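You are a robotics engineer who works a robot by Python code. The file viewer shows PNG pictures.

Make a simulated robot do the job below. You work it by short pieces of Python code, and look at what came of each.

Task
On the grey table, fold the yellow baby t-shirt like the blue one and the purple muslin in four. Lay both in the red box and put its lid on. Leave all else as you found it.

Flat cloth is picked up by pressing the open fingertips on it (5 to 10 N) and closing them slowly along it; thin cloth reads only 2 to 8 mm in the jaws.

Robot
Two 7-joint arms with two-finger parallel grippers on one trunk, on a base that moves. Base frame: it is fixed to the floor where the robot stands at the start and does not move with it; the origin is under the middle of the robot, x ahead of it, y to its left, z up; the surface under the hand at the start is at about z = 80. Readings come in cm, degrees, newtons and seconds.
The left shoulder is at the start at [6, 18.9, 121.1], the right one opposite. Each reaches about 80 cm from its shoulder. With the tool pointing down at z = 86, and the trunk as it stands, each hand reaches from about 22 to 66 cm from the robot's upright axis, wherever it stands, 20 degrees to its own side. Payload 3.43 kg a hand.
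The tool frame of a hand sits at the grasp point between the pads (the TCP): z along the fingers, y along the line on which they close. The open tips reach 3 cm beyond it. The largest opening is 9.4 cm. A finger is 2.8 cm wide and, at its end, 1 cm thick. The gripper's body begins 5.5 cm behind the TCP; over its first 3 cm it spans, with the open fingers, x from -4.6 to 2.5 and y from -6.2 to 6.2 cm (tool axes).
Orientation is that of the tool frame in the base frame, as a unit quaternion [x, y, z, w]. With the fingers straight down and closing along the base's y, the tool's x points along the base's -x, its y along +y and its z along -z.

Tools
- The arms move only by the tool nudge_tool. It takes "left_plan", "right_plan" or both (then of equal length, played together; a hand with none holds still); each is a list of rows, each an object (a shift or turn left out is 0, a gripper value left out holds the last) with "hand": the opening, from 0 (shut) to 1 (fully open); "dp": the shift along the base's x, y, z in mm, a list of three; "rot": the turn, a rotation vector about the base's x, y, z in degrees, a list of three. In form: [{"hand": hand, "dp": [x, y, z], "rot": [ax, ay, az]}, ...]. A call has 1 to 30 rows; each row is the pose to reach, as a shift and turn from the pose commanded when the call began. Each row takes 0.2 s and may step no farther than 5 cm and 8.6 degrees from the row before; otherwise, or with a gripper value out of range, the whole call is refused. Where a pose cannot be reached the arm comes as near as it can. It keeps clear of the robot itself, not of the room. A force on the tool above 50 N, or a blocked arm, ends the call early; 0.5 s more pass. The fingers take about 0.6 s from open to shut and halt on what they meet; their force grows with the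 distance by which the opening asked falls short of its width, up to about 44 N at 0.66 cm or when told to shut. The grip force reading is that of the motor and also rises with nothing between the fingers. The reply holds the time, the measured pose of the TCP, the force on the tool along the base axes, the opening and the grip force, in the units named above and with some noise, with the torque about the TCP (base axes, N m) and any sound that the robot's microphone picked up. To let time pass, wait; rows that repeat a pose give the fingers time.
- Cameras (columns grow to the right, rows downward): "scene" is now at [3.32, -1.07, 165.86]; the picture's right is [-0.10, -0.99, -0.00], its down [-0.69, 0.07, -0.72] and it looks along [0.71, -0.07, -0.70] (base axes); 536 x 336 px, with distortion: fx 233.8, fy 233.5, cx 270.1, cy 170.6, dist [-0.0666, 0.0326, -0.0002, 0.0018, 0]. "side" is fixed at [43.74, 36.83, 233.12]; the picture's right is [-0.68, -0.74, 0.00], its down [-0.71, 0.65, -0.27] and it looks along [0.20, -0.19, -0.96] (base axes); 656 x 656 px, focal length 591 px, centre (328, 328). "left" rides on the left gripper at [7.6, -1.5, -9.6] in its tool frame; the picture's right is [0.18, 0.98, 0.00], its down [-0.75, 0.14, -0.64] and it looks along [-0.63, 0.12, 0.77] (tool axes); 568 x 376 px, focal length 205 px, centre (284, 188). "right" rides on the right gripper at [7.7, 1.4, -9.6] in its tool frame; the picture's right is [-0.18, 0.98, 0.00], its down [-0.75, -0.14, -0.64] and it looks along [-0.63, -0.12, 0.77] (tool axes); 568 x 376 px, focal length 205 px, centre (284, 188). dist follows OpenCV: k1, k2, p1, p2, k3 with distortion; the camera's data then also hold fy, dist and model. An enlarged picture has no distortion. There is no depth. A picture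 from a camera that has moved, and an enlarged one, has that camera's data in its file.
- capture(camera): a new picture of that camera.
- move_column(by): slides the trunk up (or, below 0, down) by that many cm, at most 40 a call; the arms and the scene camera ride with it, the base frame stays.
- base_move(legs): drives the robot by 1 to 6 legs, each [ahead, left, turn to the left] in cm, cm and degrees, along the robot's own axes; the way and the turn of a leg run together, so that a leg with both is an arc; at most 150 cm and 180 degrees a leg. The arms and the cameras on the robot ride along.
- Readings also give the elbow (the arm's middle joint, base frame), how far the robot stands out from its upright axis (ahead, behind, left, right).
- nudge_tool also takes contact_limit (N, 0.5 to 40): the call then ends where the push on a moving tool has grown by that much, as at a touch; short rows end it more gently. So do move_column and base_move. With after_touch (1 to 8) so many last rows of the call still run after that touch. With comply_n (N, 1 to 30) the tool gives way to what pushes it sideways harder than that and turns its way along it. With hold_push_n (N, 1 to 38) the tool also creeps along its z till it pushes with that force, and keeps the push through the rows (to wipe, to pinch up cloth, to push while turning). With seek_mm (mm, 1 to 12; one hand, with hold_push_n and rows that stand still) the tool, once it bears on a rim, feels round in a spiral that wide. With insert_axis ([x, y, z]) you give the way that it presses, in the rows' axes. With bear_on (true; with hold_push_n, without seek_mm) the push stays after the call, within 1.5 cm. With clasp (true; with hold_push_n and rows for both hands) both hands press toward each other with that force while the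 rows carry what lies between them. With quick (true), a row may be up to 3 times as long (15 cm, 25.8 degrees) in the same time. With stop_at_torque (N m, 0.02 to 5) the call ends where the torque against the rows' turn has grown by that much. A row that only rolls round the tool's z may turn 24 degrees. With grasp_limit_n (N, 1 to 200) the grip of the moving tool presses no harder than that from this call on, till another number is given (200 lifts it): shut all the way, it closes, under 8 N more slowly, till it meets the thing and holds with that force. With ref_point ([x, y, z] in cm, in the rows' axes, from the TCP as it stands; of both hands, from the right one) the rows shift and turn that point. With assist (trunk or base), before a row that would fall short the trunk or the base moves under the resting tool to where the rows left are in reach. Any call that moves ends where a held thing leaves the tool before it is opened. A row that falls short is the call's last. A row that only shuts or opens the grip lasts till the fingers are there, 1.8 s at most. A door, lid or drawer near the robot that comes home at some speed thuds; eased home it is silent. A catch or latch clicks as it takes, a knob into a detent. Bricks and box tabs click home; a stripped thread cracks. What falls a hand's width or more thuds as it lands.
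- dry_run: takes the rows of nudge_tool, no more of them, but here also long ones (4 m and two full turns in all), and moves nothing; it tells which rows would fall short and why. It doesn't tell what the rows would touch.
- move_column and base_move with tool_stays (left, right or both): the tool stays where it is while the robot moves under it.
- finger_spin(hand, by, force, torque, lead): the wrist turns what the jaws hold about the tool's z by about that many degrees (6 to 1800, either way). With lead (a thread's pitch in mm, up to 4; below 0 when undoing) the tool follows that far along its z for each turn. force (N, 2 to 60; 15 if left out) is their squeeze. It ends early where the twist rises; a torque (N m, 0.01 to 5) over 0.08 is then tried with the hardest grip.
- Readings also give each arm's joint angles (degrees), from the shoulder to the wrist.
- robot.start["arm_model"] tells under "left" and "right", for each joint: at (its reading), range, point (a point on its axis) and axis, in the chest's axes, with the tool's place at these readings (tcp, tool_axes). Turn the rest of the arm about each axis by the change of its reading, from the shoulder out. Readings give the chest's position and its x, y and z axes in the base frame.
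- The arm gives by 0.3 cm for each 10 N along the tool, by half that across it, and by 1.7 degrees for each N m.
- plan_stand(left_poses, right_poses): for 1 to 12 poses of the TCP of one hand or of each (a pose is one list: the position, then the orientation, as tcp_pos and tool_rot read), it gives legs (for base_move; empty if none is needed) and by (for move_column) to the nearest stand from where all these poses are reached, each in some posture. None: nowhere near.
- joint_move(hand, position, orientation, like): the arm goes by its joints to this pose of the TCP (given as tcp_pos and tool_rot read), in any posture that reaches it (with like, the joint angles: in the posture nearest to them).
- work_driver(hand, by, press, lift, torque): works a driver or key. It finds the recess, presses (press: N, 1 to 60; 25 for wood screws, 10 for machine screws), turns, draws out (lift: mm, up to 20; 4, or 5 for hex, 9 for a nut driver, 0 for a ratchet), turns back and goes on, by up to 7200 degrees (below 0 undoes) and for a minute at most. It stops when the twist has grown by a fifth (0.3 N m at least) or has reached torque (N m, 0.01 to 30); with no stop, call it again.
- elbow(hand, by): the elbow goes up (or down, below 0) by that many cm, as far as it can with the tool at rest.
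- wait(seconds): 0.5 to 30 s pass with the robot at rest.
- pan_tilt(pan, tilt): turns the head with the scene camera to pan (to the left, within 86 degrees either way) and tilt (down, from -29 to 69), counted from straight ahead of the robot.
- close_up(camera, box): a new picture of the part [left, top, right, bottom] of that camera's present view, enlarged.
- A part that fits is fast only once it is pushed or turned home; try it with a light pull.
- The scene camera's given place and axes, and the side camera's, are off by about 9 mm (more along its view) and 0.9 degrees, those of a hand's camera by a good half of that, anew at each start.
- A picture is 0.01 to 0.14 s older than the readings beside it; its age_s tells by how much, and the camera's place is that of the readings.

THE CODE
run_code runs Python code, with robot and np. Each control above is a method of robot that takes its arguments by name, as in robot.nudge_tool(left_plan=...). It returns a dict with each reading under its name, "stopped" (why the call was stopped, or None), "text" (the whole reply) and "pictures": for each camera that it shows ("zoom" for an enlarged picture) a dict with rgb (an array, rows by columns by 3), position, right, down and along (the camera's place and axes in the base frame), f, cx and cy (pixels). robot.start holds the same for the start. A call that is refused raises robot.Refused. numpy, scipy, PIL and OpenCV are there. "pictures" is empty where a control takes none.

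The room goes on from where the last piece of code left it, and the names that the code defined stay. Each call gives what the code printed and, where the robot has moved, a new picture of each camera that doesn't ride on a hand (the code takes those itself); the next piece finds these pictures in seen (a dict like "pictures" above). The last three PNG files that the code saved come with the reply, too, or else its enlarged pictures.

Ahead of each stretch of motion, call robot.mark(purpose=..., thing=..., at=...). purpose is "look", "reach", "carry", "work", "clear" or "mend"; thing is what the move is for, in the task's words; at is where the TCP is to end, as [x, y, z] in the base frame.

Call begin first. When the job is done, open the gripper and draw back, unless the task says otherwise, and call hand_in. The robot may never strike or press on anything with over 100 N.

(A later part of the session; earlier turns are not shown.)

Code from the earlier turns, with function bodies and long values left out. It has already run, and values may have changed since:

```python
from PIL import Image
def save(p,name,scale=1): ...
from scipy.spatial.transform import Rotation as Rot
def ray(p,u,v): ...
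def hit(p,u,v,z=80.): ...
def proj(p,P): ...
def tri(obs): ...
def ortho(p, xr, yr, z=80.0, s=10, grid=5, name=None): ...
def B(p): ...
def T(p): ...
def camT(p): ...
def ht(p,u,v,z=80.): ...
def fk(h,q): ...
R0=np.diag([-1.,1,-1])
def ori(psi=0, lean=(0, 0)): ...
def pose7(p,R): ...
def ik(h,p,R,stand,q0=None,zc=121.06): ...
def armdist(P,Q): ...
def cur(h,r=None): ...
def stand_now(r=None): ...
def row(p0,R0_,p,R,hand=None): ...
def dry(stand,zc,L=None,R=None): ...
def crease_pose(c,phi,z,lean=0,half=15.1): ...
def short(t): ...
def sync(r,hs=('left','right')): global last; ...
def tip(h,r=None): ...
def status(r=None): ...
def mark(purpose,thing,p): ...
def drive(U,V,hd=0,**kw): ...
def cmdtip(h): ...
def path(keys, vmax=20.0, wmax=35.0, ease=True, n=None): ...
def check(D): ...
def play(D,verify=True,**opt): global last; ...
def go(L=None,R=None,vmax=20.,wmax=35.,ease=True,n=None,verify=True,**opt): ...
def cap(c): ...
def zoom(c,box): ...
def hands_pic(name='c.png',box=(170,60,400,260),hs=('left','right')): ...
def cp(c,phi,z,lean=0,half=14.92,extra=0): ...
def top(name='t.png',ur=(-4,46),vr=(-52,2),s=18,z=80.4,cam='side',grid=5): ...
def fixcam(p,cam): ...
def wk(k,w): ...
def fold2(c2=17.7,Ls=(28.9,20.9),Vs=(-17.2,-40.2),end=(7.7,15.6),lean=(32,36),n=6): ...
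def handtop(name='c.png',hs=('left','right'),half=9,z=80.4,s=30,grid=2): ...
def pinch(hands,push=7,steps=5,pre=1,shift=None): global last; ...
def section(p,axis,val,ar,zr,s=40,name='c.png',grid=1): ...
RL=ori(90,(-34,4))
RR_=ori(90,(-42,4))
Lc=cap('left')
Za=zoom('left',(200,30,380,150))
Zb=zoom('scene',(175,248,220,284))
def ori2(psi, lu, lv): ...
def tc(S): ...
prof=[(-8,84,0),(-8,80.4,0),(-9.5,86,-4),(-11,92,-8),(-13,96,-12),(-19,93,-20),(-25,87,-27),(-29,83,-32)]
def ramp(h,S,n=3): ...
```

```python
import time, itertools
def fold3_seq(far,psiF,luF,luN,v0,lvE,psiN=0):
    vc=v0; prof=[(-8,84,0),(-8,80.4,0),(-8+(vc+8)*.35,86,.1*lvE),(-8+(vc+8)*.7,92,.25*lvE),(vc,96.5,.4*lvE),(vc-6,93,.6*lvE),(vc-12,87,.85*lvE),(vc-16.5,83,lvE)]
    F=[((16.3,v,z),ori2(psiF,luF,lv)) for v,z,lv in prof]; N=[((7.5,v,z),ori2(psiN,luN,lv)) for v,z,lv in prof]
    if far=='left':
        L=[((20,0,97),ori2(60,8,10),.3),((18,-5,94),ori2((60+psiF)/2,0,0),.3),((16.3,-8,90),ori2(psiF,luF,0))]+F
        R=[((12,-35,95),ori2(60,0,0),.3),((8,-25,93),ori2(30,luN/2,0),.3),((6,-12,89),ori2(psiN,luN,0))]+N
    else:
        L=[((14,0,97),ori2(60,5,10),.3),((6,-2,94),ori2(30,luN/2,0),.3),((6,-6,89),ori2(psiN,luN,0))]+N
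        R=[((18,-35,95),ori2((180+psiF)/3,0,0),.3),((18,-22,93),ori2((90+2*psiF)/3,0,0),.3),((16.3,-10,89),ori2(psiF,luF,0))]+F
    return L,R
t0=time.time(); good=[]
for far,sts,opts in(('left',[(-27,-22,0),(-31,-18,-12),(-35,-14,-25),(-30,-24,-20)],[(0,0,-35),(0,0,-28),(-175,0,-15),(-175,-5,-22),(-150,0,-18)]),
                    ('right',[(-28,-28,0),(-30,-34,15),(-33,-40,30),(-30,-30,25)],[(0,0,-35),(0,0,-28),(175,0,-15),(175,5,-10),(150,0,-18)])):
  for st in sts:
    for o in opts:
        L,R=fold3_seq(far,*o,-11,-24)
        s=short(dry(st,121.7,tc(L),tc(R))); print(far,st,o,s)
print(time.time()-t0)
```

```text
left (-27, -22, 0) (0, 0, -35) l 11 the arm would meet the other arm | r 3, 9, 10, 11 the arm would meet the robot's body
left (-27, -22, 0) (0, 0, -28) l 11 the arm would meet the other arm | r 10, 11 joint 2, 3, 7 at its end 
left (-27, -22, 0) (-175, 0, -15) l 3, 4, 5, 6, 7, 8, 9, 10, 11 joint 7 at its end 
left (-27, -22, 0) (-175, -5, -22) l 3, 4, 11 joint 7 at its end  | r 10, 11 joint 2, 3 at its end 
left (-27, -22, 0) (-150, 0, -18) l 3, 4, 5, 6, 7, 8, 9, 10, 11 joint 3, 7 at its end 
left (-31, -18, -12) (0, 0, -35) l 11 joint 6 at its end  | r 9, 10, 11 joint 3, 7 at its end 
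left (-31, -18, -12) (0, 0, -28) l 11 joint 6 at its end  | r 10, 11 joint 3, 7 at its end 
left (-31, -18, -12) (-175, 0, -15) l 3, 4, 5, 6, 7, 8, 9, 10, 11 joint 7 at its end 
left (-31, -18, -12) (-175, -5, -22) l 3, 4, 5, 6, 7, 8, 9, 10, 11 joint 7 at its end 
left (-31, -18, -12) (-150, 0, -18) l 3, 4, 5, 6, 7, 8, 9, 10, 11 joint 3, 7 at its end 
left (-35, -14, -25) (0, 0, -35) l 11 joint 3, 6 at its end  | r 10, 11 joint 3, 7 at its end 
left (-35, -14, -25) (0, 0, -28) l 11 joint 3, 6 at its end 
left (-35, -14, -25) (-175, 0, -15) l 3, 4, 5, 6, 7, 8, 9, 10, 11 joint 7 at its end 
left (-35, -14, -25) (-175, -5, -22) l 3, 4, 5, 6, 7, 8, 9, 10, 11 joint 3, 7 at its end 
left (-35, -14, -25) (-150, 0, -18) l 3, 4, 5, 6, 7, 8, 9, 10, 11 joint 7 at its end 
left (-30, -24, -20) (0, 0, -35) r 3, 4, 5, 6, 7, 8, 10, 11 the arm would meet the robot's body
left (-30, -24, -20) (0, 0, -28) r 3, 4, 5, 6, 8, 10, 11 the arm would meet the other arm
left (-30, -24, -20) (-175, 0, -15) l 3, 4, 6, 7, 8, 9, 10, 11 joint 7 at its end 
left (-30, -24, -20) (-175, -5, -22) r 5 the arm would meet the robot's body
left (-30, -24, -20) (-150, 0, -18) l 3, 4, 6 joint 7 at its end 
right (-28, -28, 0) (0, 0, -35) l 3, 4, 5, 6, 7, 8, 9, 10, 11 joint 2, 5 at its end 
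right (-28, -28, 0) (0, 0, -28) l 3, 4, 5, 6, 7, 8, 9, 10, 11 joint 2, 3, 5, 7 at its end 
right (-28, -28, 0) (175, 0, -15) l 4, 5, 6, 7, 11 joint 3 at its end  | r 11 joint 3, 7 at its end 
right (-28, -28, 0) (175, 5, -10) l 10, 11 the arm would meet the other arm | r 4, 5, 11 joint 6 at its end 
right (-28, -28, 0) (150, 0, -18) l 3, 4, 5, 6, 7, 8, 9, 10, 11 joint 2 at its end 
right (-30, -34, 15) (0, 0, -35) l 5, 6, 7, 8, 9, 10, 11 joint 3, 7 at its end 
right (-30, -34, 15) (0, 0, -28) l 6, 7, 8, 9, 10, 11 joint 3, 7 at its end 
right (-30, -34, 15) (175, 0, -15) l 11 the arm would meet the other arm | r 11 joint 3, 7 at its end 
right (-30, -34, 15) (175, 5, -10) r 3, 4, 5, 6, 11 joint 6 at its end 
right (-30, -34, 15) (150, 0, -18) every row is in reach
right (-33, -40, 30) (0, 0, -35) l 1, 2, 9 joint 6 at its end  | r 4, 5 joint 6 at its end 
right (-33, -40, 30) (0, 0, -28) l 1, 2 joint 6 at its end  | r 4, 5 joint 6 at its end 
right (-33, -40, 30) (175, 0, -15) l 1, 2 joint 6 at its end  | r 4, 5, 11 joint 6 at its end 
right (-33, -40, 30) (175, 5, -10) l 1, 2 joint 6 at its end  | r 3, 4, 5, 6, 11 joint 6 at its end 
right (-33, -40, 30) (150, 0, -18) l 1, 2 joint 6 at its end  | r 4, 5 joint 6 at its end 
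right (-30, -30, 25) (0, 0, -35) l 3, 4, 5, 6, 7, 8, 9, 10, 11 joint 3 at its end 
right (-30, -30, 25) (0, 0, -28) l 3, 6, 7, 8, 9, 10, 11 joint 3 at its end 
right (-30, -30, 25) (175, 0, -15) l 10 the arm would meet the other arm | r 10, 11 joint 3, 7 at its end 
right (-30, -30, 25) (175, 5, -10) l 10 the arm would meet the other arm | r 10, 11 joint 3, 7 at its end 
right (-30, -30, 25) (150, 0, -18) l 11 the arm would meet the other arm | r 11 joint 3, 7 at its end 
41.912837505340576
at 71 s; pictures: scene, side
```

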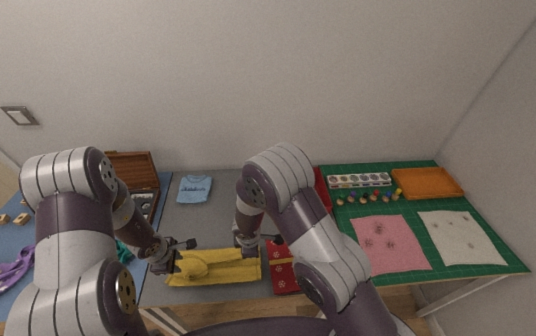

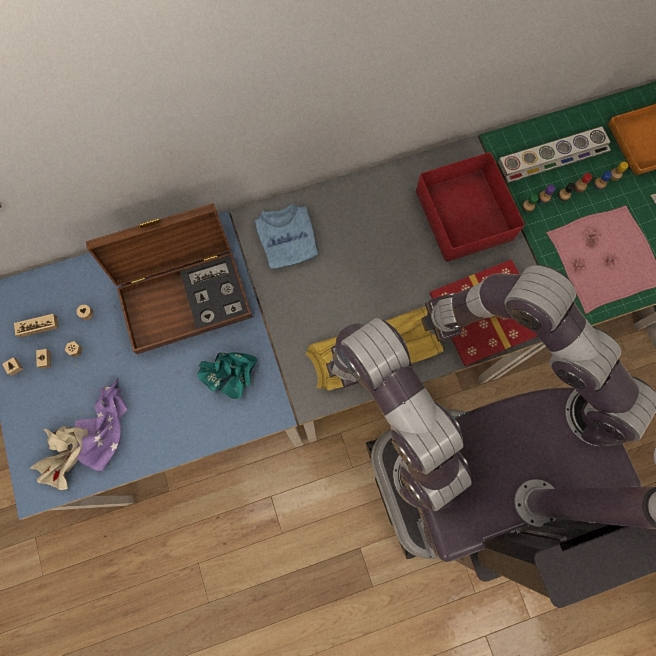

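```python
def fold3_seq(psiF,luF,luN,vE,lvE,psiN=0):
    vc=vE+18; prof=[(-8,84,3),(-8,80.4,3),(-8+(vc+8)*.25,86,.1*lvE),(-8+(vc+8)*.6,92,.25*lvE),(vc,96.5,.4*lvE),(vc-7,93,.6*lvE),(vc-13,87.5,.85*lvE),(vE,83,lvE),(vE-3,85,lvE),(vE-4,91,lvE*.6)]
    F=[((16.5,v,z),ori2(psiF,luF,lv)) for v,z,lv in prof]; N=[((7.2,v,z),ori2(psiN,luN,lv)) for v,z,lv in prof]
    L=[((9,-5,94),ori2(70,-5,4),.3),((7,-4,92),ori2(35,luN/2,3),.3),((6.5,-6,88),ori2(psiN,luN,3))]+N
    R=[((20,-30,95),ori2(110,0,0),.3),((19,-20,92),ori2((90+2*psiF)/3,0,0),.3),((17,-10,88),ori2(psiF,luF,3))]+F
    return L,R
for st in[(-30,-34,15),(-28,-37,15),(-29,-38,22),(-27,-36,8)]:
    for o in[(150,0,-18),(162,0,-18),(162,-4,-22),(155,3,-13)]:
        L,R=fold3_seq(*o,-33,-26)
        print(st,o,short(dry(st,121.7,tc(L),tc(R))))
```

```text
(-30, -34, 15) (150, 0, -18) r 4, 5, 11, 12 joint 6 at its end 
(-30, -34, 15) (162, 0, -18) r 4, 5, 11, 12, 13 joint 6 at its end 
(-30, -34, 15) (162, -4, -22) l 6, 7, 8 joint 3, 5, 7 at its end  | r 11, 12, 13 joint 3, 7 at its end 
(-30, -34, 15) (155, 3, -13) r 3, 4, 5, 11, 12 joint 6 at its end 
(-28, -37, 15) (150, 0, -18) r 3, 4, 5, 11, 12 joint 6 at its end 
(-28, -37, 15) (162, 0, -18) r 3, 4, 5, 11, 12, 13 joint 6 at its end 
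(-28, -37, 15) (162, -4, -22) l 7, 8, 9, 10, 11, 12 joint 3, 7 at its end  | r 4, 5, 11, 12, 13 joint 6 at its end 
(-28, -37, 15) (155, 3, -13) r 3, 4, 5, 6, 11, 12 joint 6 at its end 
(-29, -38, 22) (150, 0, -18) r 4, 5, 11, 12 joint 6 at its end 
(-29, -38, 22) (162, 0, -18) r 4, 5, 11, 12, 13 joint 6 at its end 
(-29, -38, 22) (162, -4, -22) r 11, 12, 13 joint 3, 7 at its end 
(-29, -38, 22) (155, 3, -13) r 3, 4, 5, 6, 11, 12 joint 6 at its end 
(-27, -36, 8) (150, 0, -18) l 7 joint 3, 7 at its end  | r 3, 4, 5, 6, 12 joint 6 at its end 
(-27, -36, 8) (162, 0, -18) l 7, 12 joint 3, 7 at its end  | r 3, 4, 5, 6, 11, 12, 13 joint 6 at its end 
(-27, -36, 8) (162, -4, -22) l 7, 8, 9, 10, 11, 12, 13 joint 3, 7 at its end  | r 4, 5, 11, 12, 13 joint 6 at its end 
(-27, -36, 8) (155, 3, -13) l 12 the arm would meet the other arm | r 3, 4, 5, 6, 12 joint 6 at its end
at 71 s; pictures: scene, side
```

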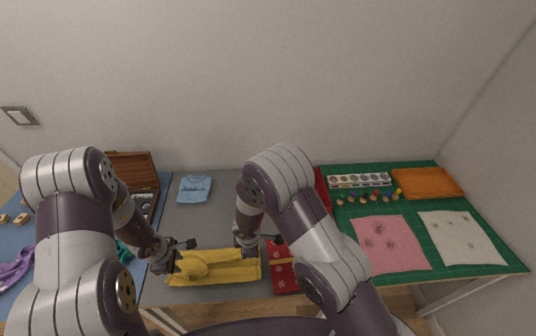

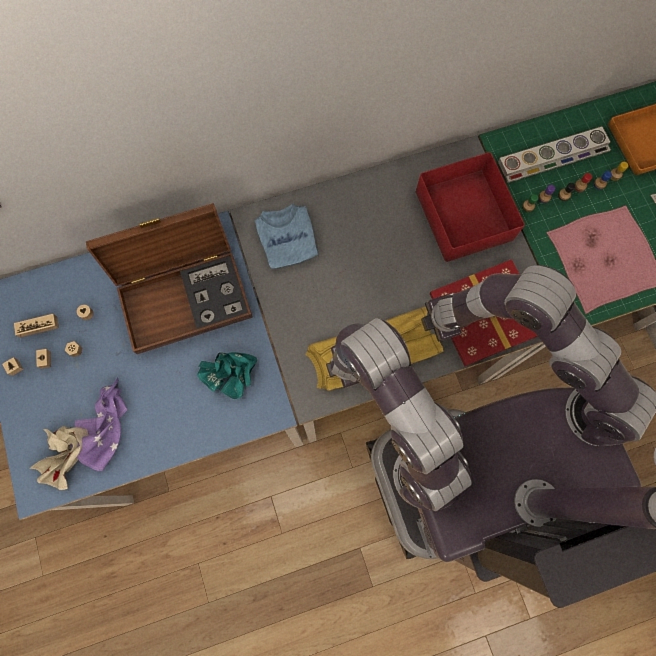

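```python
def fold3_seq(psiF,luF,luN,lvE,psiN=0):
    prof=[(-8,84,0),(-8,80.4,0),(-9.5,87,.15*lvE),(-14,93,.4*lvE),(-18,89,.7*lvE),(-22.5,83,lvE),(-25.5,85,lvE),(-26,91,lvE*.6)]
    F=[((16.5,v,z),ori2(psiF,luF,lv)) for v,z,lv in prof]; N=[((7.7,v,z),ori2(psiN,luN,lv)) for v,z,lv in prof]
    L=[((9,-5,94),ori2(70,-5,4),.3),((7,-4,92),ori2(35,luN/2,3),.3),((6.5,-6,88),ori2(psiN,luN,0))]+N
    R=[((20,-30,95),ori2(110,0,0),.3),((19,-20,92),ori2((90+2*psiF)/3,0,-4),.3),((17,-10,88),ori2(psiF,luF,-3))]+F
    return L,R
for st in[(-30,-31,15),(-31,-32,22),(-31,-28,18),(-30,-33,18)]:
    for o in[(155,0,-18),(168,0,-18),(168,-3,-20)]:
        L,R=fold3_seq(*o,-30)
        print(st,o,short(dry(st,121.7,tc(L),tc(R))))
```

```text
(-30, -31, 15) (155, 0, -18) r 9, 10 joint 3, 7 at its end 
(-30, -31, 15) (168, 0, -18) r 9, 10, 11 joint 3, 7 at its end 
(-30, -31, 15) (168, -3, -20) l 6 joint 3, 5 at its end  | r 9, 10, 11 joint 3, 7 at its end 
(-31, -32, 22) (155, 0, -18) r 9, 10 joint 3, 7 at its end 
(-31, -32, 22) (168, 0, -18) r 9, 10, 11 joint 3, 7 at its end 
(-31, -32, 22) (168, -3, -20) r 9, 10, 11 joint 3, 7 at its end 
(-31, -28, 18) (155, 0, -18) l 10 the arm would meet the other arm | r 9, 10 joint 3, 7 at its end 
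(-31, -28, 18) (168, 0, -18) l 10 the arm would meet the other arm | r 9, 10, 11 joint 3, 7 at its end 
(-31, -28, 18) (168, -3, -20) r 9, 10, 11 joint 3, 7 at its end 
(-30, -33, 18) (155, 0, -18) r 10 joint 3, 7 at its end 
(-30, -33, 18) (168, 0, -18) r 9, 10, 11 joint 3, 7 at its end 
(-30, -33, 18) (168, -3, -20) r 9, 10, 11 joint 3, 7 at its end
at 71 s; pictures: scene, side
```

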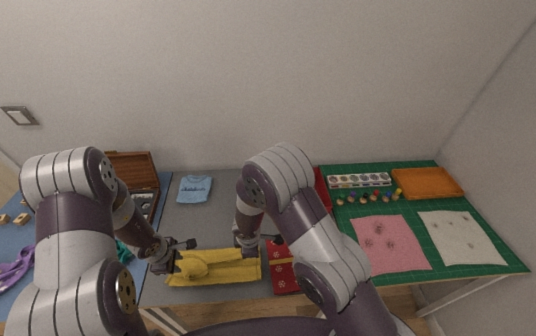

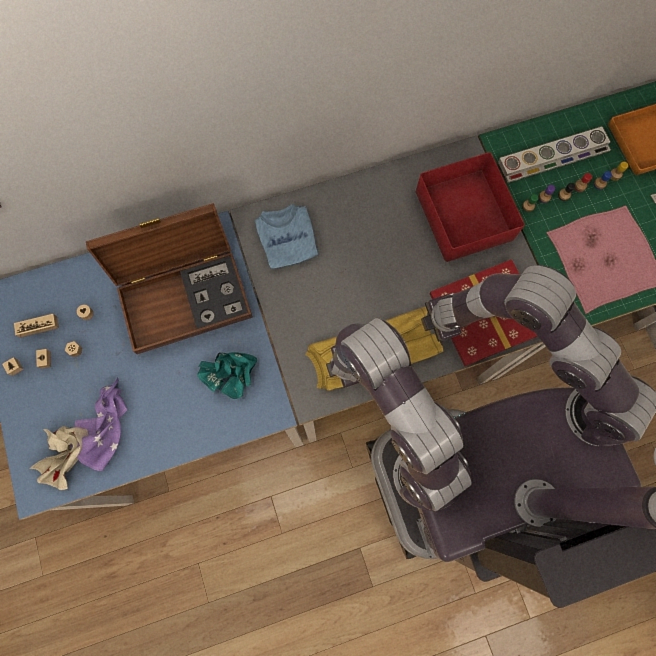

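```python
def fold3_seq(psiF,luF,luN,lvE,psiN=0,vE=-22.5):
    prof=[(-8,84,0),(-8,80.4,0),(-9.5,87,.15*lvE),(-14,93,.4*lvE),((vE-14)/2,89,.7*lvE),(vE,83,lvE),(vE-3,85,lvE),(vE-3.5,91,lvE*.6)]
    F=[((16.5,v,z),ori2(psiF,luF,lv)) for v,z,lv in prof]; N=[((7.7,v,z),ori2(psiN,luN,lv)) for v,z,lv in prof]
    L=[((3,-5,92),ori2(70,-5,0),.3),((4,-4,91),ori2(35,luN/2,0),.3),((6,-6,88),ori2(psiN,luN,0))]+N
    R=[((20,-30,95),ori2((180+psiF)/3,0,-5),.3),((19,-20,92),ori2((90+2*psiF)/3,0,-4),.3),((17,-10,88),ori2(psiF,luF,-3))]+F
    return L,R
for st in[(-31,-35,28),(-32,-33,32),(-31,-37,35),(-31,-32,22)]:
    for o in[(0,0,-28,-30),(0,0,-22,-30),(148,0,-16,-24),(0,0,-28,-30,0,-32)]:
        L,R=fold3_seq(*o)
        print(st,o,short(dry(st,121.7,tc(L),tc(R))))
```

```text
(-31, -35, 28) (0, 0, -28, -30) l 7 joint 3, 5, 7 at its end 
(-31, -35, 28) (0, 0, -22, -30) every row is in reach
(-31, -35, 28) (148, 0, -16, -24) every row is in reach
(-31, -35, 28) (0, 0, -28, -30, 0, -32) l 7, 9, 10 joint 3, 5, 7 at its end 
(-32, -33, 32) (0, 0, -28, -30) every row is in reach
(-32, -33, 32) (0, 0, -22, -30) every row is in reach
(-32, -33, 32) (148, 0, -16, -24) every row is in reach
(-32, -33, 32) (0, 0, -28, -30, 0, -32) l 9, 10, 11 the arm would meet the robot's body
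(-31, -37, 35) (0, 0, -28, -30) every row is in reach
(-31, -37, 35) (0, 0, -22, -30) every row is in reach
(-31, -37, 35) (148, 0, -16, -24) every row is in reach
(-31, -37, 35) (0, 0, -28, -30, 0, -32) l 9, 10, 11 the arm would meet the robot's body
(-31, -32, 22) (0, 0, -28, -30) l 6, 7, 8, 9, 10, 11 joint 3, 5, 7 at its end 
(-31, -32, 22) (0, 0, -22, -30) every row is in reach
(-31, -32, 22) (148, 0, -16, -24) every row is in reach
(-31, -32, 22) (0, 0, -28, -30, 0, -32) l 6, 7, 8, 9, 10, 11 joint 3, 5, 7 at its end
at 71 s; pictures: scene, side
```

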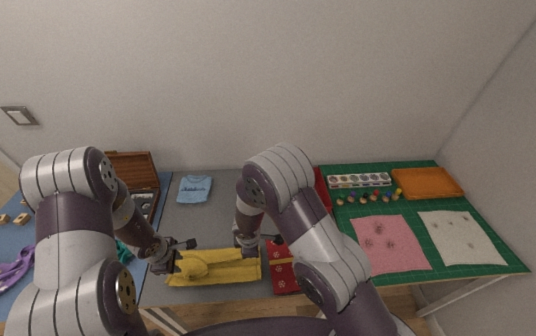

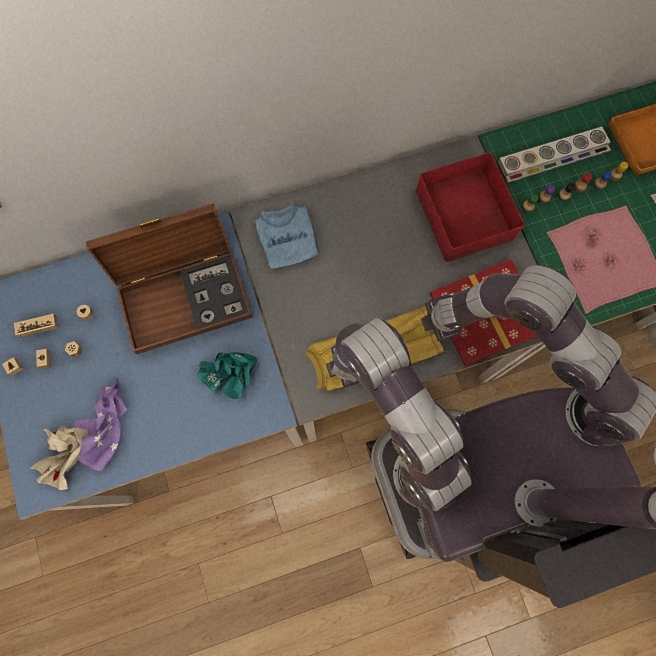

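```python
mark('reach','yellow baby t-shirt',(2,-13,96))
r=drive(-31.5,-32,28); status()
def f3(luF=5,luN=-23,lvE=-30,uF=16.7,uN=7.4):
    prof=[(-8.2,83.5,0),(-8.2,80.4,0),(-9.5,87,.15*lvE),(-14,93,.4*lvE),(-18.5,89,.7*lvE),(-22.5,83,lvE),(-25.5,85,lvE),(-26,91,lvE*.6)]
    return [((uN,v,z),ori2(0,luN,lv),3) for v,z,lv in prof],[((uF,v,z),ori2(0,luF,lv),3) for v,z,lv in prof]
N,F=f3()
LA=[((-6,4,92),ori2(75,-10,0),3),((-1,-2,90),ori2(30,-16,0),3),((4,-6.5,87),ori2(0,-22,0),3)]
RA=[((11,-14,92),ori2(80,0,-3),3),((17,-11,90),ori2(35,0,-3),3),((17,-9,87),ori2(3,3,-1),3)]
D=path({'left':LA+N[:1],'right':RA+F[:1]},vmax=15,wmax=38); print(len(D['left']),check(D))
D2=path({'left':LA+N,'right':RA+F},vmax=15,wmax=38); print(check(D2))
top()
```

```text
t=73.7 stop=None stand=[-31.7 -31.5  28.4] zc=121.7
 l tip [-12.09   7.33  92.67] F [-0.3 -0.1 -0.2] w 2.87 g 0.1 q [ 16  24  30 121 124   8 -50]
 r tip [  2.1  -12.34  92.72] F [-0.1 -0.3 -0.1] w 2.62 g 0.0 q [-36  52 -12 125 -44  11 -11]
20 every row is in reach
every row is in reach
at 74 s; pictures: scene, side, t.png
```

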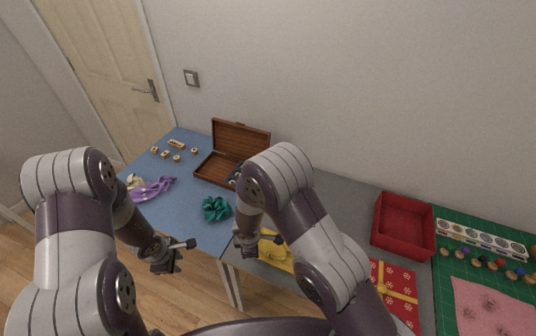

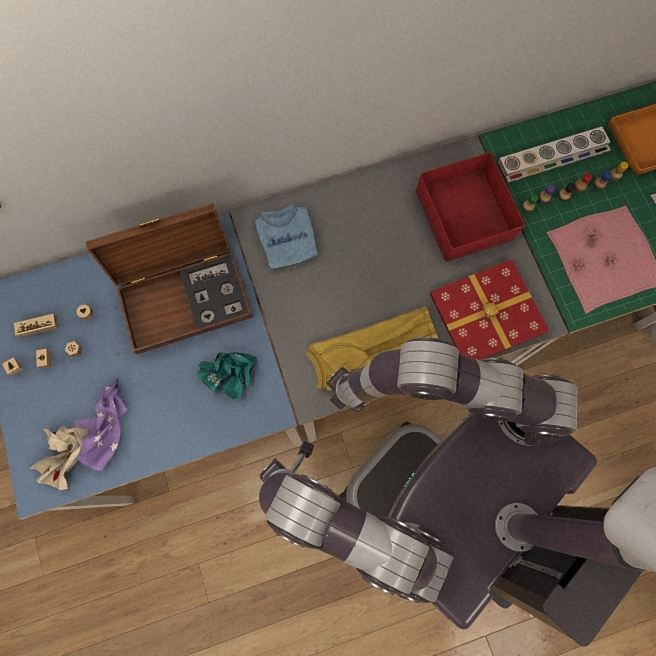

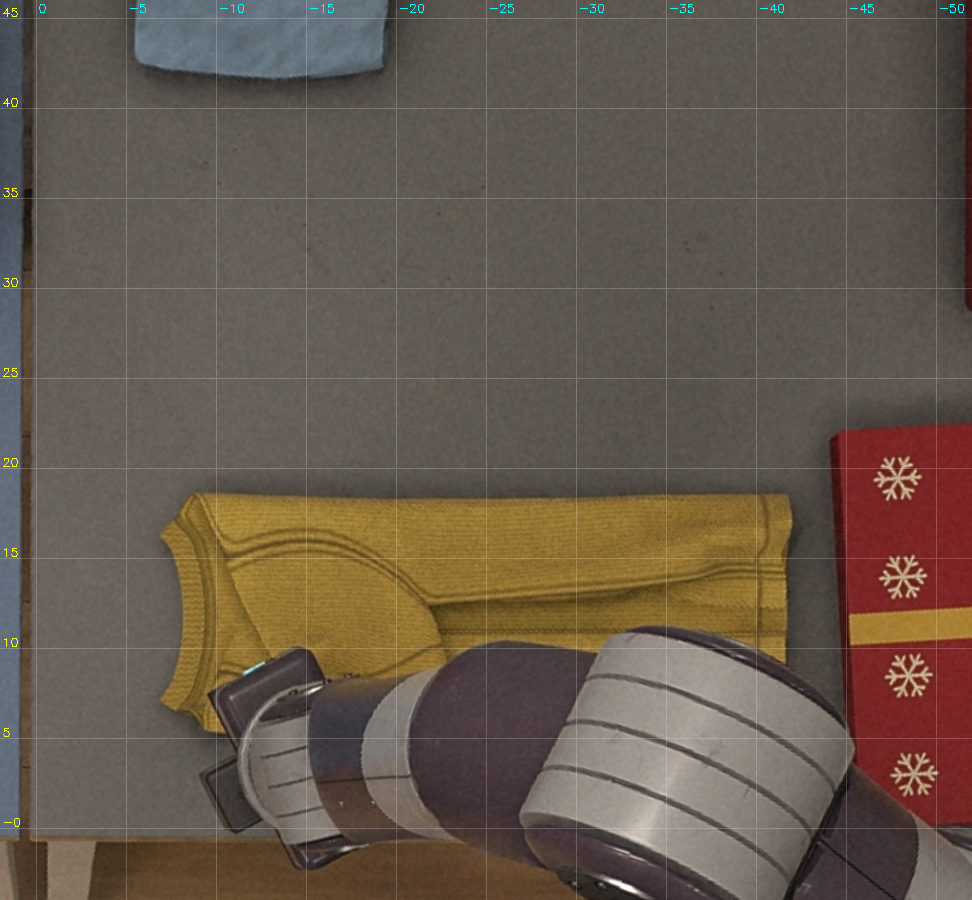

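```python
mark('reach','yellow baby t-shirt',(17,-8.2,86.3))
LA=[((-7,4,92),ori2(75,-10,0),3),((-3,-2,90),ori2(30,-16,0),3),((2.5,-6.5,87),ori2(0,-22,0),3),((5.8,-8.2,83.4),ori2(0,-23,0),3)]
r=go(L=LA,R=RA+[((16.7,-8.2,83.3),ori2(0,5,0),3)],vmax=15,wmax=38); status()
save(cap('right'),'r.png',1.6); save(zoom('side',(270,300,400,430)),'a.png',1.2); handtop(half=7,s=38,z=80.6)
```

```text
t=78.6 stop=None stand=[-31.7 -31.5  28.4] zc=121.7
 l tip [ 5.81 -8.27 83.46] F [-0.2 -0.3  0. ] w 2.87 g 0.1 q [-21  16  92  49  91   3 -98]
 r tip [16.72 -8.29 83.26] F [-0.3  0.1 -0.1] w 2.90 g 0.1 q [-18  85 -14  70   5  43  42] left joints allow a turn about the tool's z of: [120.0, -340.0] right joints allow a turn about the tool's z of: [130.0, -210.0]
at 79 s; pictures: scene, side, r.png, a.png, c.png
```

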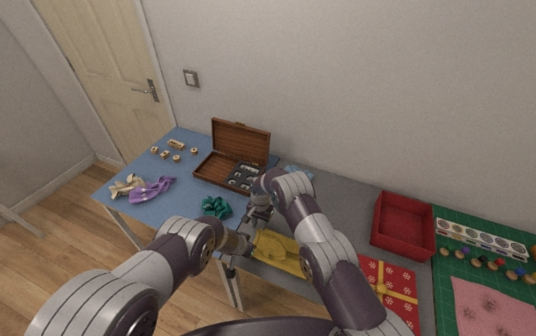

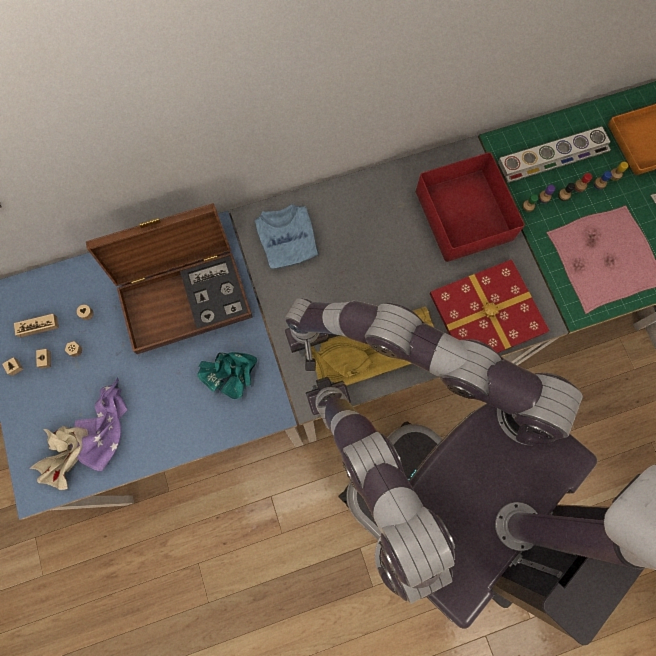

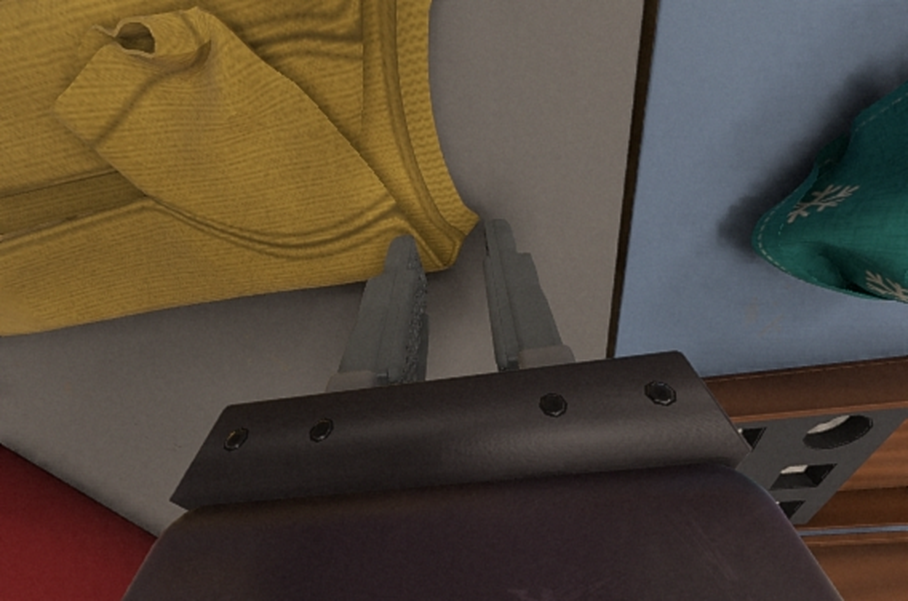

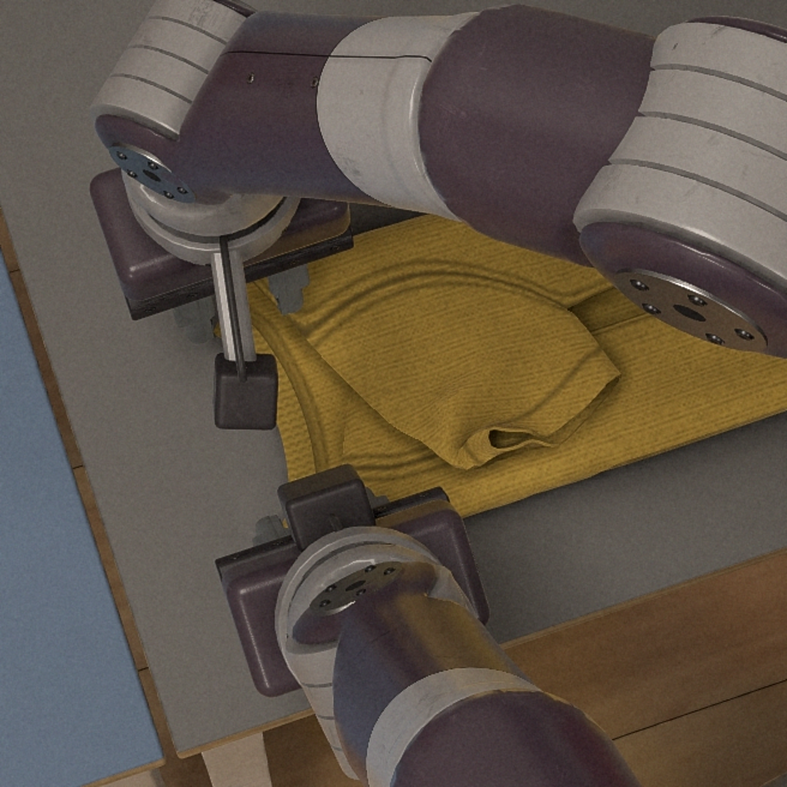

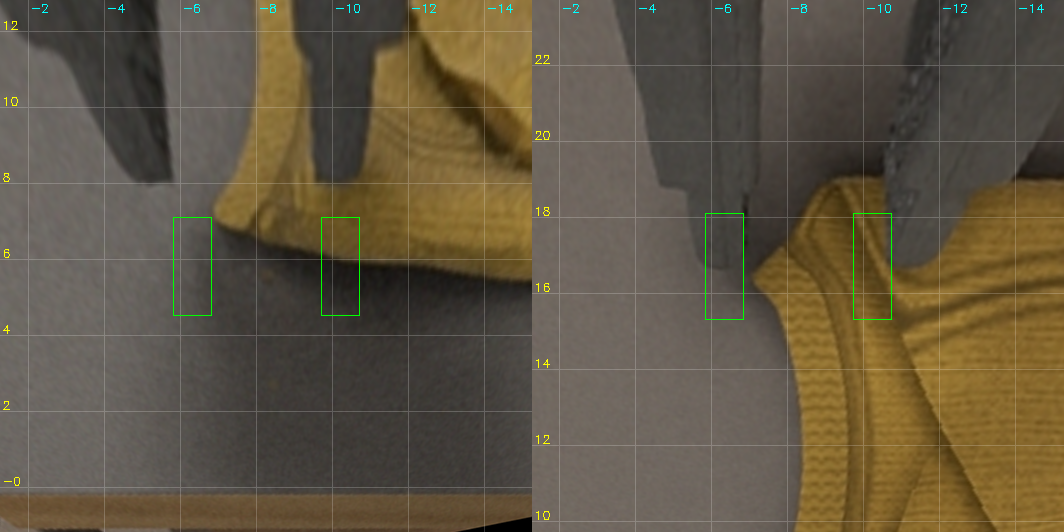

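```python
RN=ori2(0,-26,4); RF=ori2(-15,6,3)
mark('reach','yellow baby t-shirt',(16.8,-8.2,83.4))
r=go(L=[((7.8,-8.45,82.4),RN,3.2)],R=[((16.5,-8.6,81.9),RF,3.2)],vmax=6,wmax=25); status()
r=go(L=[((8.1,-8.45,80.3),RN,3.2)],R=[((16.5,-8.6,79.9),RF,3.2)],vmax=2.5,ease=False,contact_limit=4,verify=False); status()
hands_pic(box=(190,90,370,210)); save(zoom('side',(270,300,400,430)),'a.png',1.)
```

```text
t=80.2 stop=None stand=[-31.7 -31.5  28.4] zc=121.7
 l tip [ 7.81 -8.46 82.39] F [-0.1 -0.2 -0.2] w 3.18 g 0.1 q [-19  21  94  39  92   8 -98]
 r tip [16.53 -8.69 81.88] F [-0.3  0.1 -0.1] w 3.22 g 0.0 q [-18  88 -14  64   3  48  60] left joints allow a turn about the tool's z of: [80.0, -340.0] right joints allow a turn about the tool's z of: [110.0, -230.0]
t=81.8 stop=stopped in row 5 (right hand): the force on the tool changed by as much as was asked; the commanded pose now lies on the row's line, as far along as the tool got stand=[-31.7 -31.5  28.4] zc=121.7
 l tip [ 8.08 -8.48 80.9 ] F [-0.  -0.2  1.4] w 3.18 g 0.2 q [ -19   27   91   39  106    8 -112]
 r tip [16.54 -8.69 80.61] F [-0.4 -0.7  1.9] w 3.22 g 0.1 q [-18  90 -12  61   2  48  60] left joints allow a turn about the tool's z of: [80.0, -340.0] right joints allow a turn about the tool's z of: [110.0, -230.0] stopped in row 5 (right hand): the force on the tool changed by as much as was asked; the commanded pose now lies on the row's line, as far along as the tool got
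at 82 s; pictures: scene, side, c.png, a.png
```

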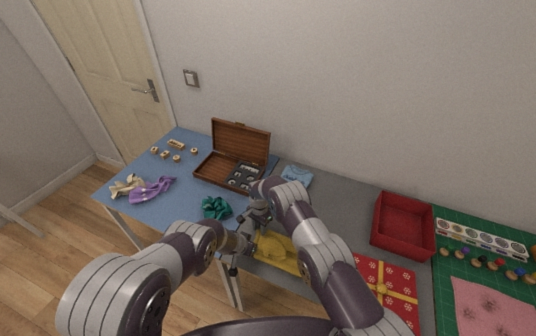

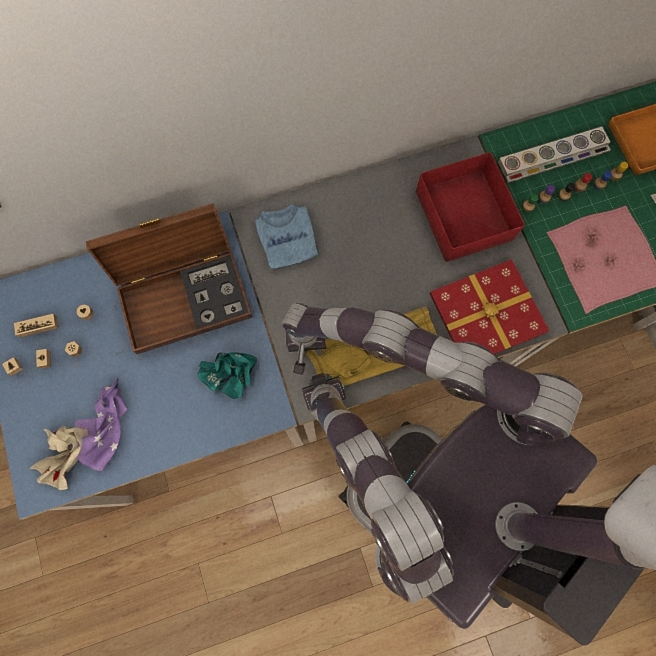

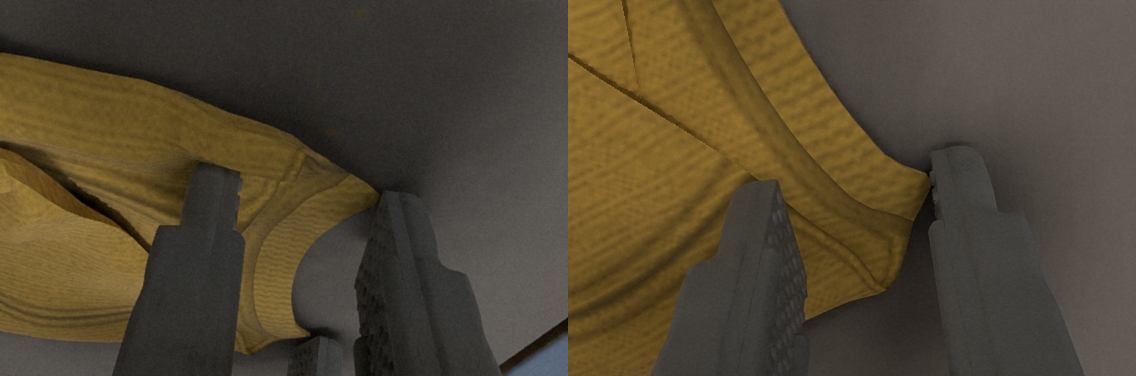

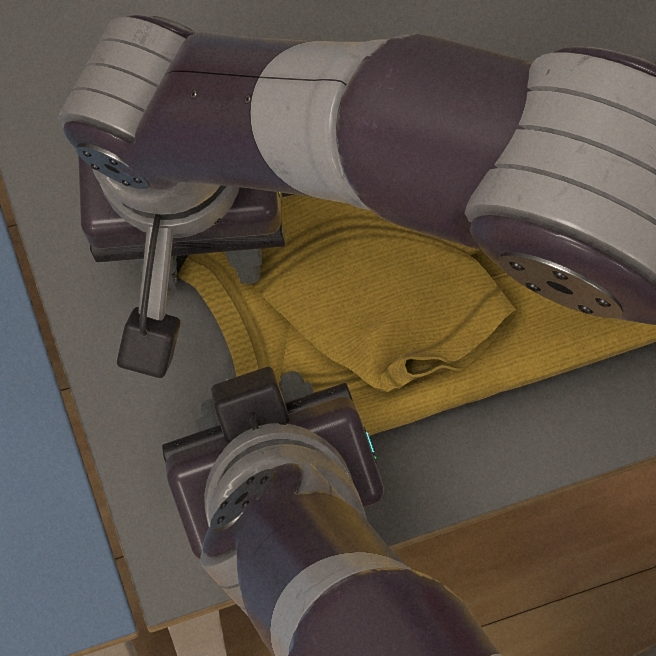

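```python
mark('work','yellow baby t-shirt',(16.8,-8.4,83.4))
r=pinch(['left','right'],push=6,steps=6,pre=2); status()
hands_pic(box=(205,100,355,200))
```

```text
t=84.4 stop=None stand=[-31.7 -31.5  28.4] zc=121.8
 l tip [ 8.16 -8.59 80.94] F [-0.2 -2.   8.4] w 0.00 g 34.0 q [ -19   27   90   39  106    8 -112]
 r tip [16.54 -8.73 80.66] F [-1.1 -0.4  7.3] w 0.21 g 44.0 q [-18  90 -12  61   3  48  60] left joints allow a turn about the tool's z of: [80.0, -340.0] right joints allow a turn about the tool's z of: [110.0, -230.0]
at 84 s; pictures: scene, side, c.png
```

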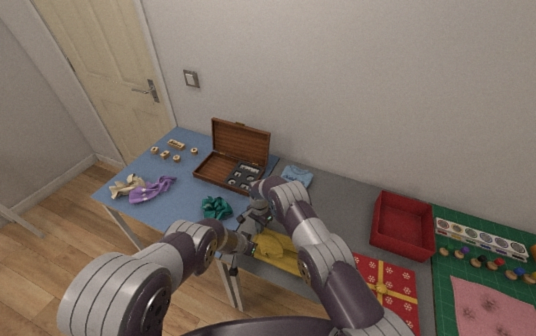

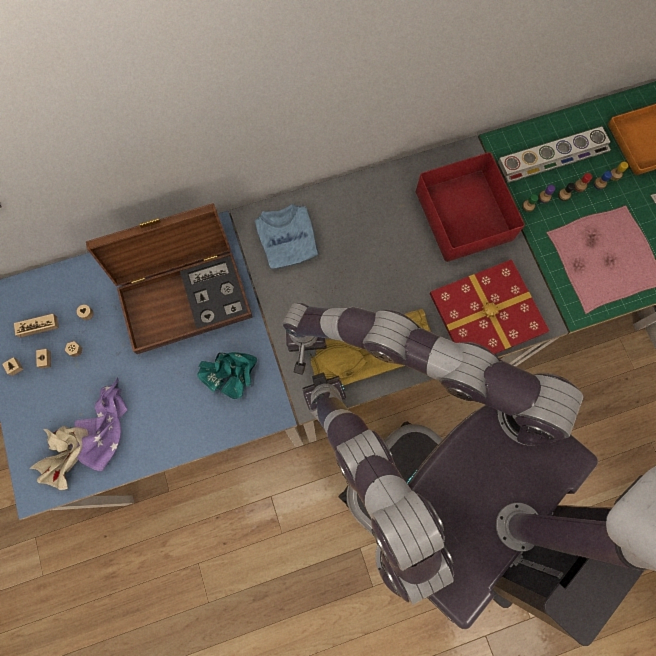

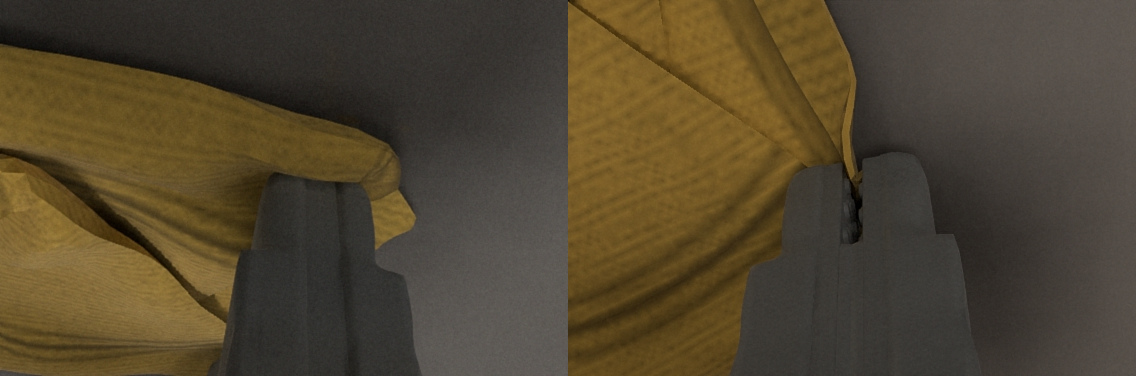

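```python
mark('mend','yellow baby t-shirt',(7,-8.6,85.5))
r=go(L=[((7.8,-8.6,82.0),RN,0),((7.6,-8.5,82.9),RN,3.8)],n=4,ease=False,verify=False); status()
save(zoom('left',(190,90,370,210)),'a.png',1.5); handtop(half=7,s=38,z=80.7)
```

```text
t=85.4 stop=None stand=[-31.7 -31.5  28.4] zc=121.8
 l tip [ 7.6  -8.43 82.71] F [ 0.  -0.3 -0.4] w 3.81 g 0.0 q [ -19   21   91   44  104    7 -111]
 r tip [16.56 -8.7  80.66] F [-0.9 -0.6  6.8] w 0.21 g 43.6 q [-18  90 -12  61   3  48  60] left joints allow a turn about the tool's z of: [80.0, -340.0]
at 85 s; pictures: scene, side, a.png, c.png
```

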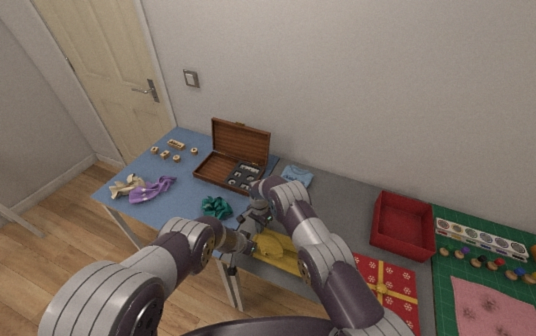

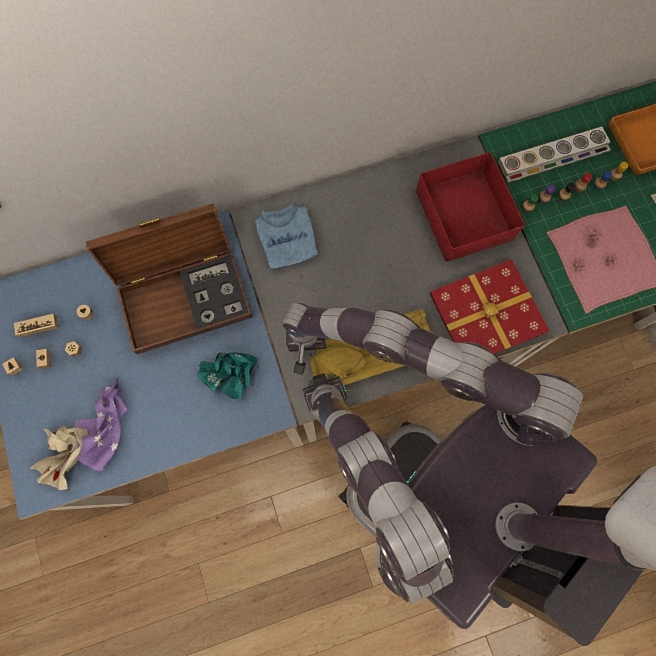

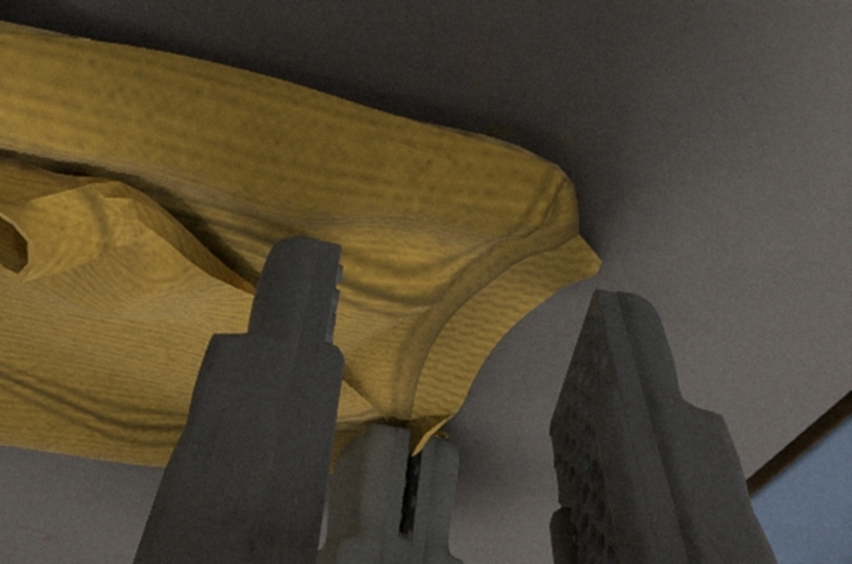

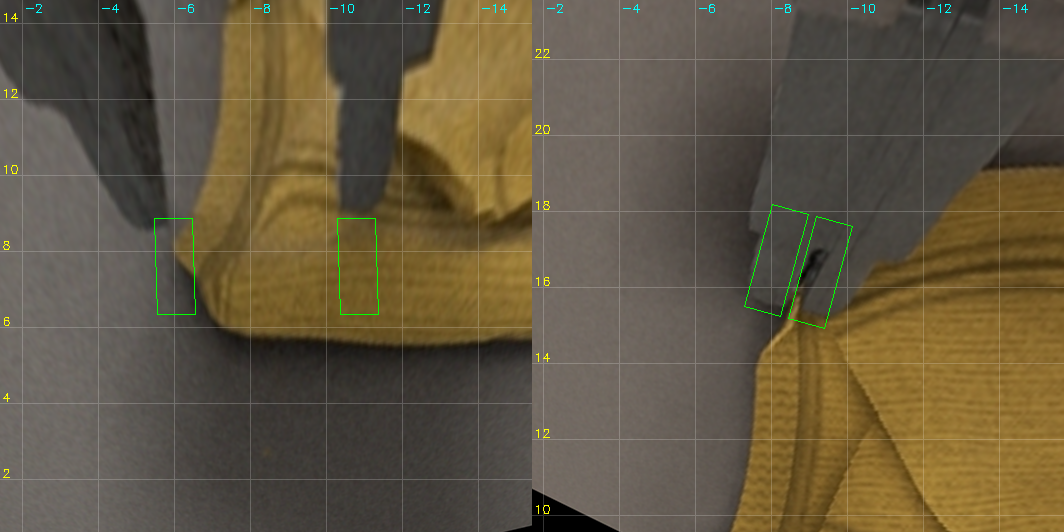

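```python
RN=ori2(0,-25,6)
mark('mend','yellow baby t-shirt',(6.4,-8.8,83.6))
r=go(L=[((7.7,-9.1,82.0),RN,3.6),((7.7,-9.1,80.3),RN,3.6)],vmax=2.5,ease=False,contact_limit=4,verify=False); status()
a=zoom('left',(205,100,355,200))
r=pinch(['left'],push=7,steps=6,pre=2); status()
b=zoom('left',(205,100,355,200)); Image.fromarray(np.hstack([a['rgb'],b['rgb']])).save('c.png')
```

```text
t=87.2 stop=stopped in row 6 (left hand): the force on the tool changed by as much as was asked; the commanded pose now lies on the row's line, as far along as the tool got stand=[-31.7 -31.5  28.4] zc=121.7
 l tip [ 7.76 -9.   80.97] F [ 0.2 -0.4  0.9] w 3.50 g 0.0 q [ -19   27   87   43  103    9 -109]
 r tip [16.59 -8.65 80.72] F [-0.4 -0.6  2.2] w 0.21 g 43.2 q [-18  89 -12  61   3  48  60] left joints allow a turn about the tool's z of: [90.0, -340.0] stopped in row 6 (left hand): the force on the tool changed by as much as was asked; the commanded pose now lies on the row's line, as far along as the tool got
t=93.9 stop=None stand=[-31.7 -31.5  28.4] zc=121.7
 l tip [ 7.84 -9.11 80.89] F [-0.5 -0.3  8.2] w 0.53 g 8.3 q [ -19   28   88   42  104    9 -109]
 r tip [16.56 -8.66 80.72] F [-0.7 -0.2  2. ] w 0.21 g 43.7 q [-18  89 -12  61   3  48  60] left joints allow a turn about the tool's z of: [90.0, -340.0]
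at 94 s; pictures: scene, side, c.png
```

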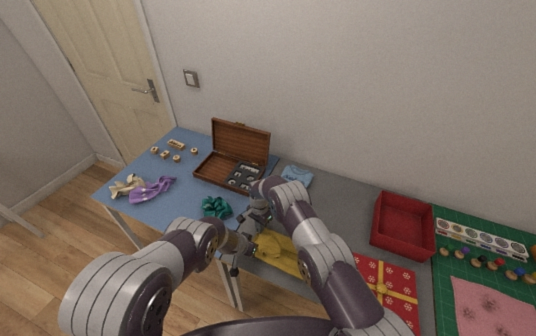

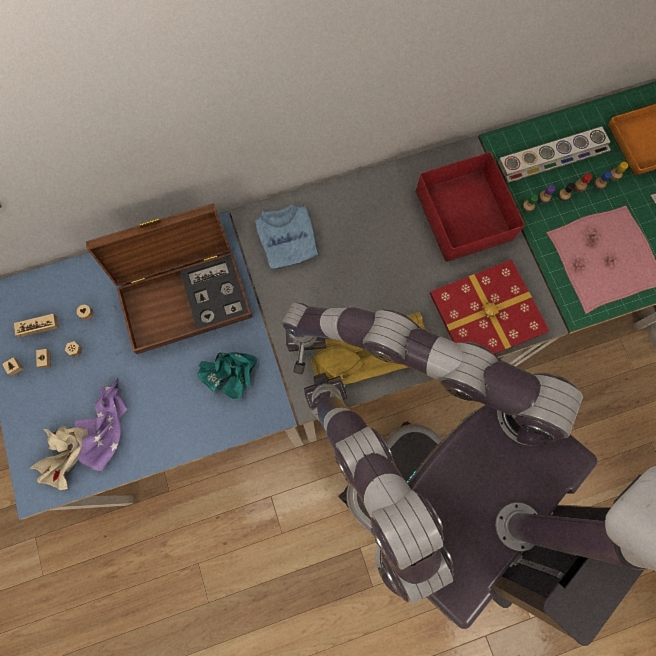

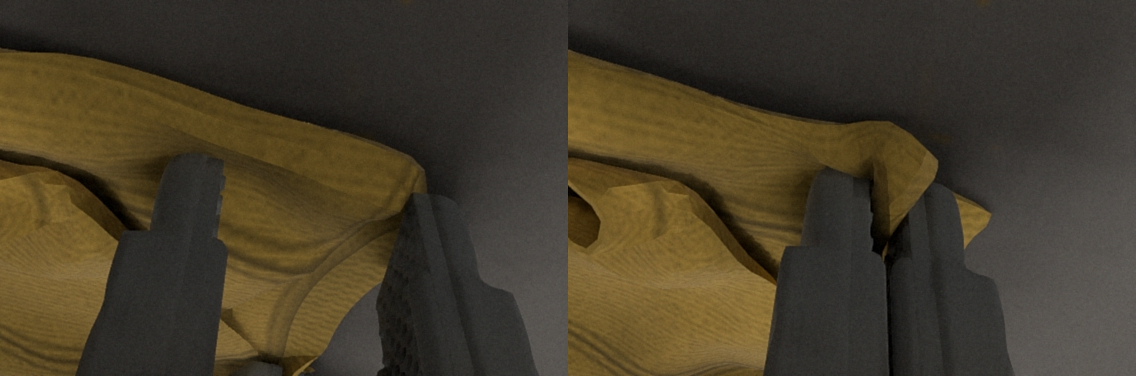

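```python
def both3(v,z,lv,dv,du=0):
    return ((7.8+du,v+dv,z+.25),ori2(0,-24,lv+2),0),((16.6+du,v,z),ori2(-15*max(0,1+lv/30),6,lv),0)
ks=[both3(-8.2,84,1,-1.2),both3(-9.8,89,-4,-1.0),both3(-14,93,-12,-0.3)]
mark('work','yellow baby t-shirt',(17,-14.6,96))
r=go(L=[k[0] for k in ks],R=[k[1] for k in ks],vmax=9,wmax=20); status()
top(); hands_pic(box=(120,30,450,250)); save(zoom('scene',(215,195,365,310)),'a.png',1.8)
```

```text
t=96.9 stop=None stand=[-31.7 -31.5  28.4] zc=121.7
 l tip [  7.78 -14.27  93.07] F [ 0.3 -0.3 -0.2] w 0.28 g 43.8 q [ -38   11   67   76  104  -13 -100]
 r tip [ 16.62 -13.94  93.  ] F [-0.7 -0.1  0.1] w 0.17 g 43.9 q [-8 58 -6 97 25 32 23] left joints allow a turn about the tool's z of: [130.0, -310.0] right joints allow a turn about the tool's z of: [150.0, -190.0]
at 97 s; pictures: scene, side, t.png, c.png, a.png
```

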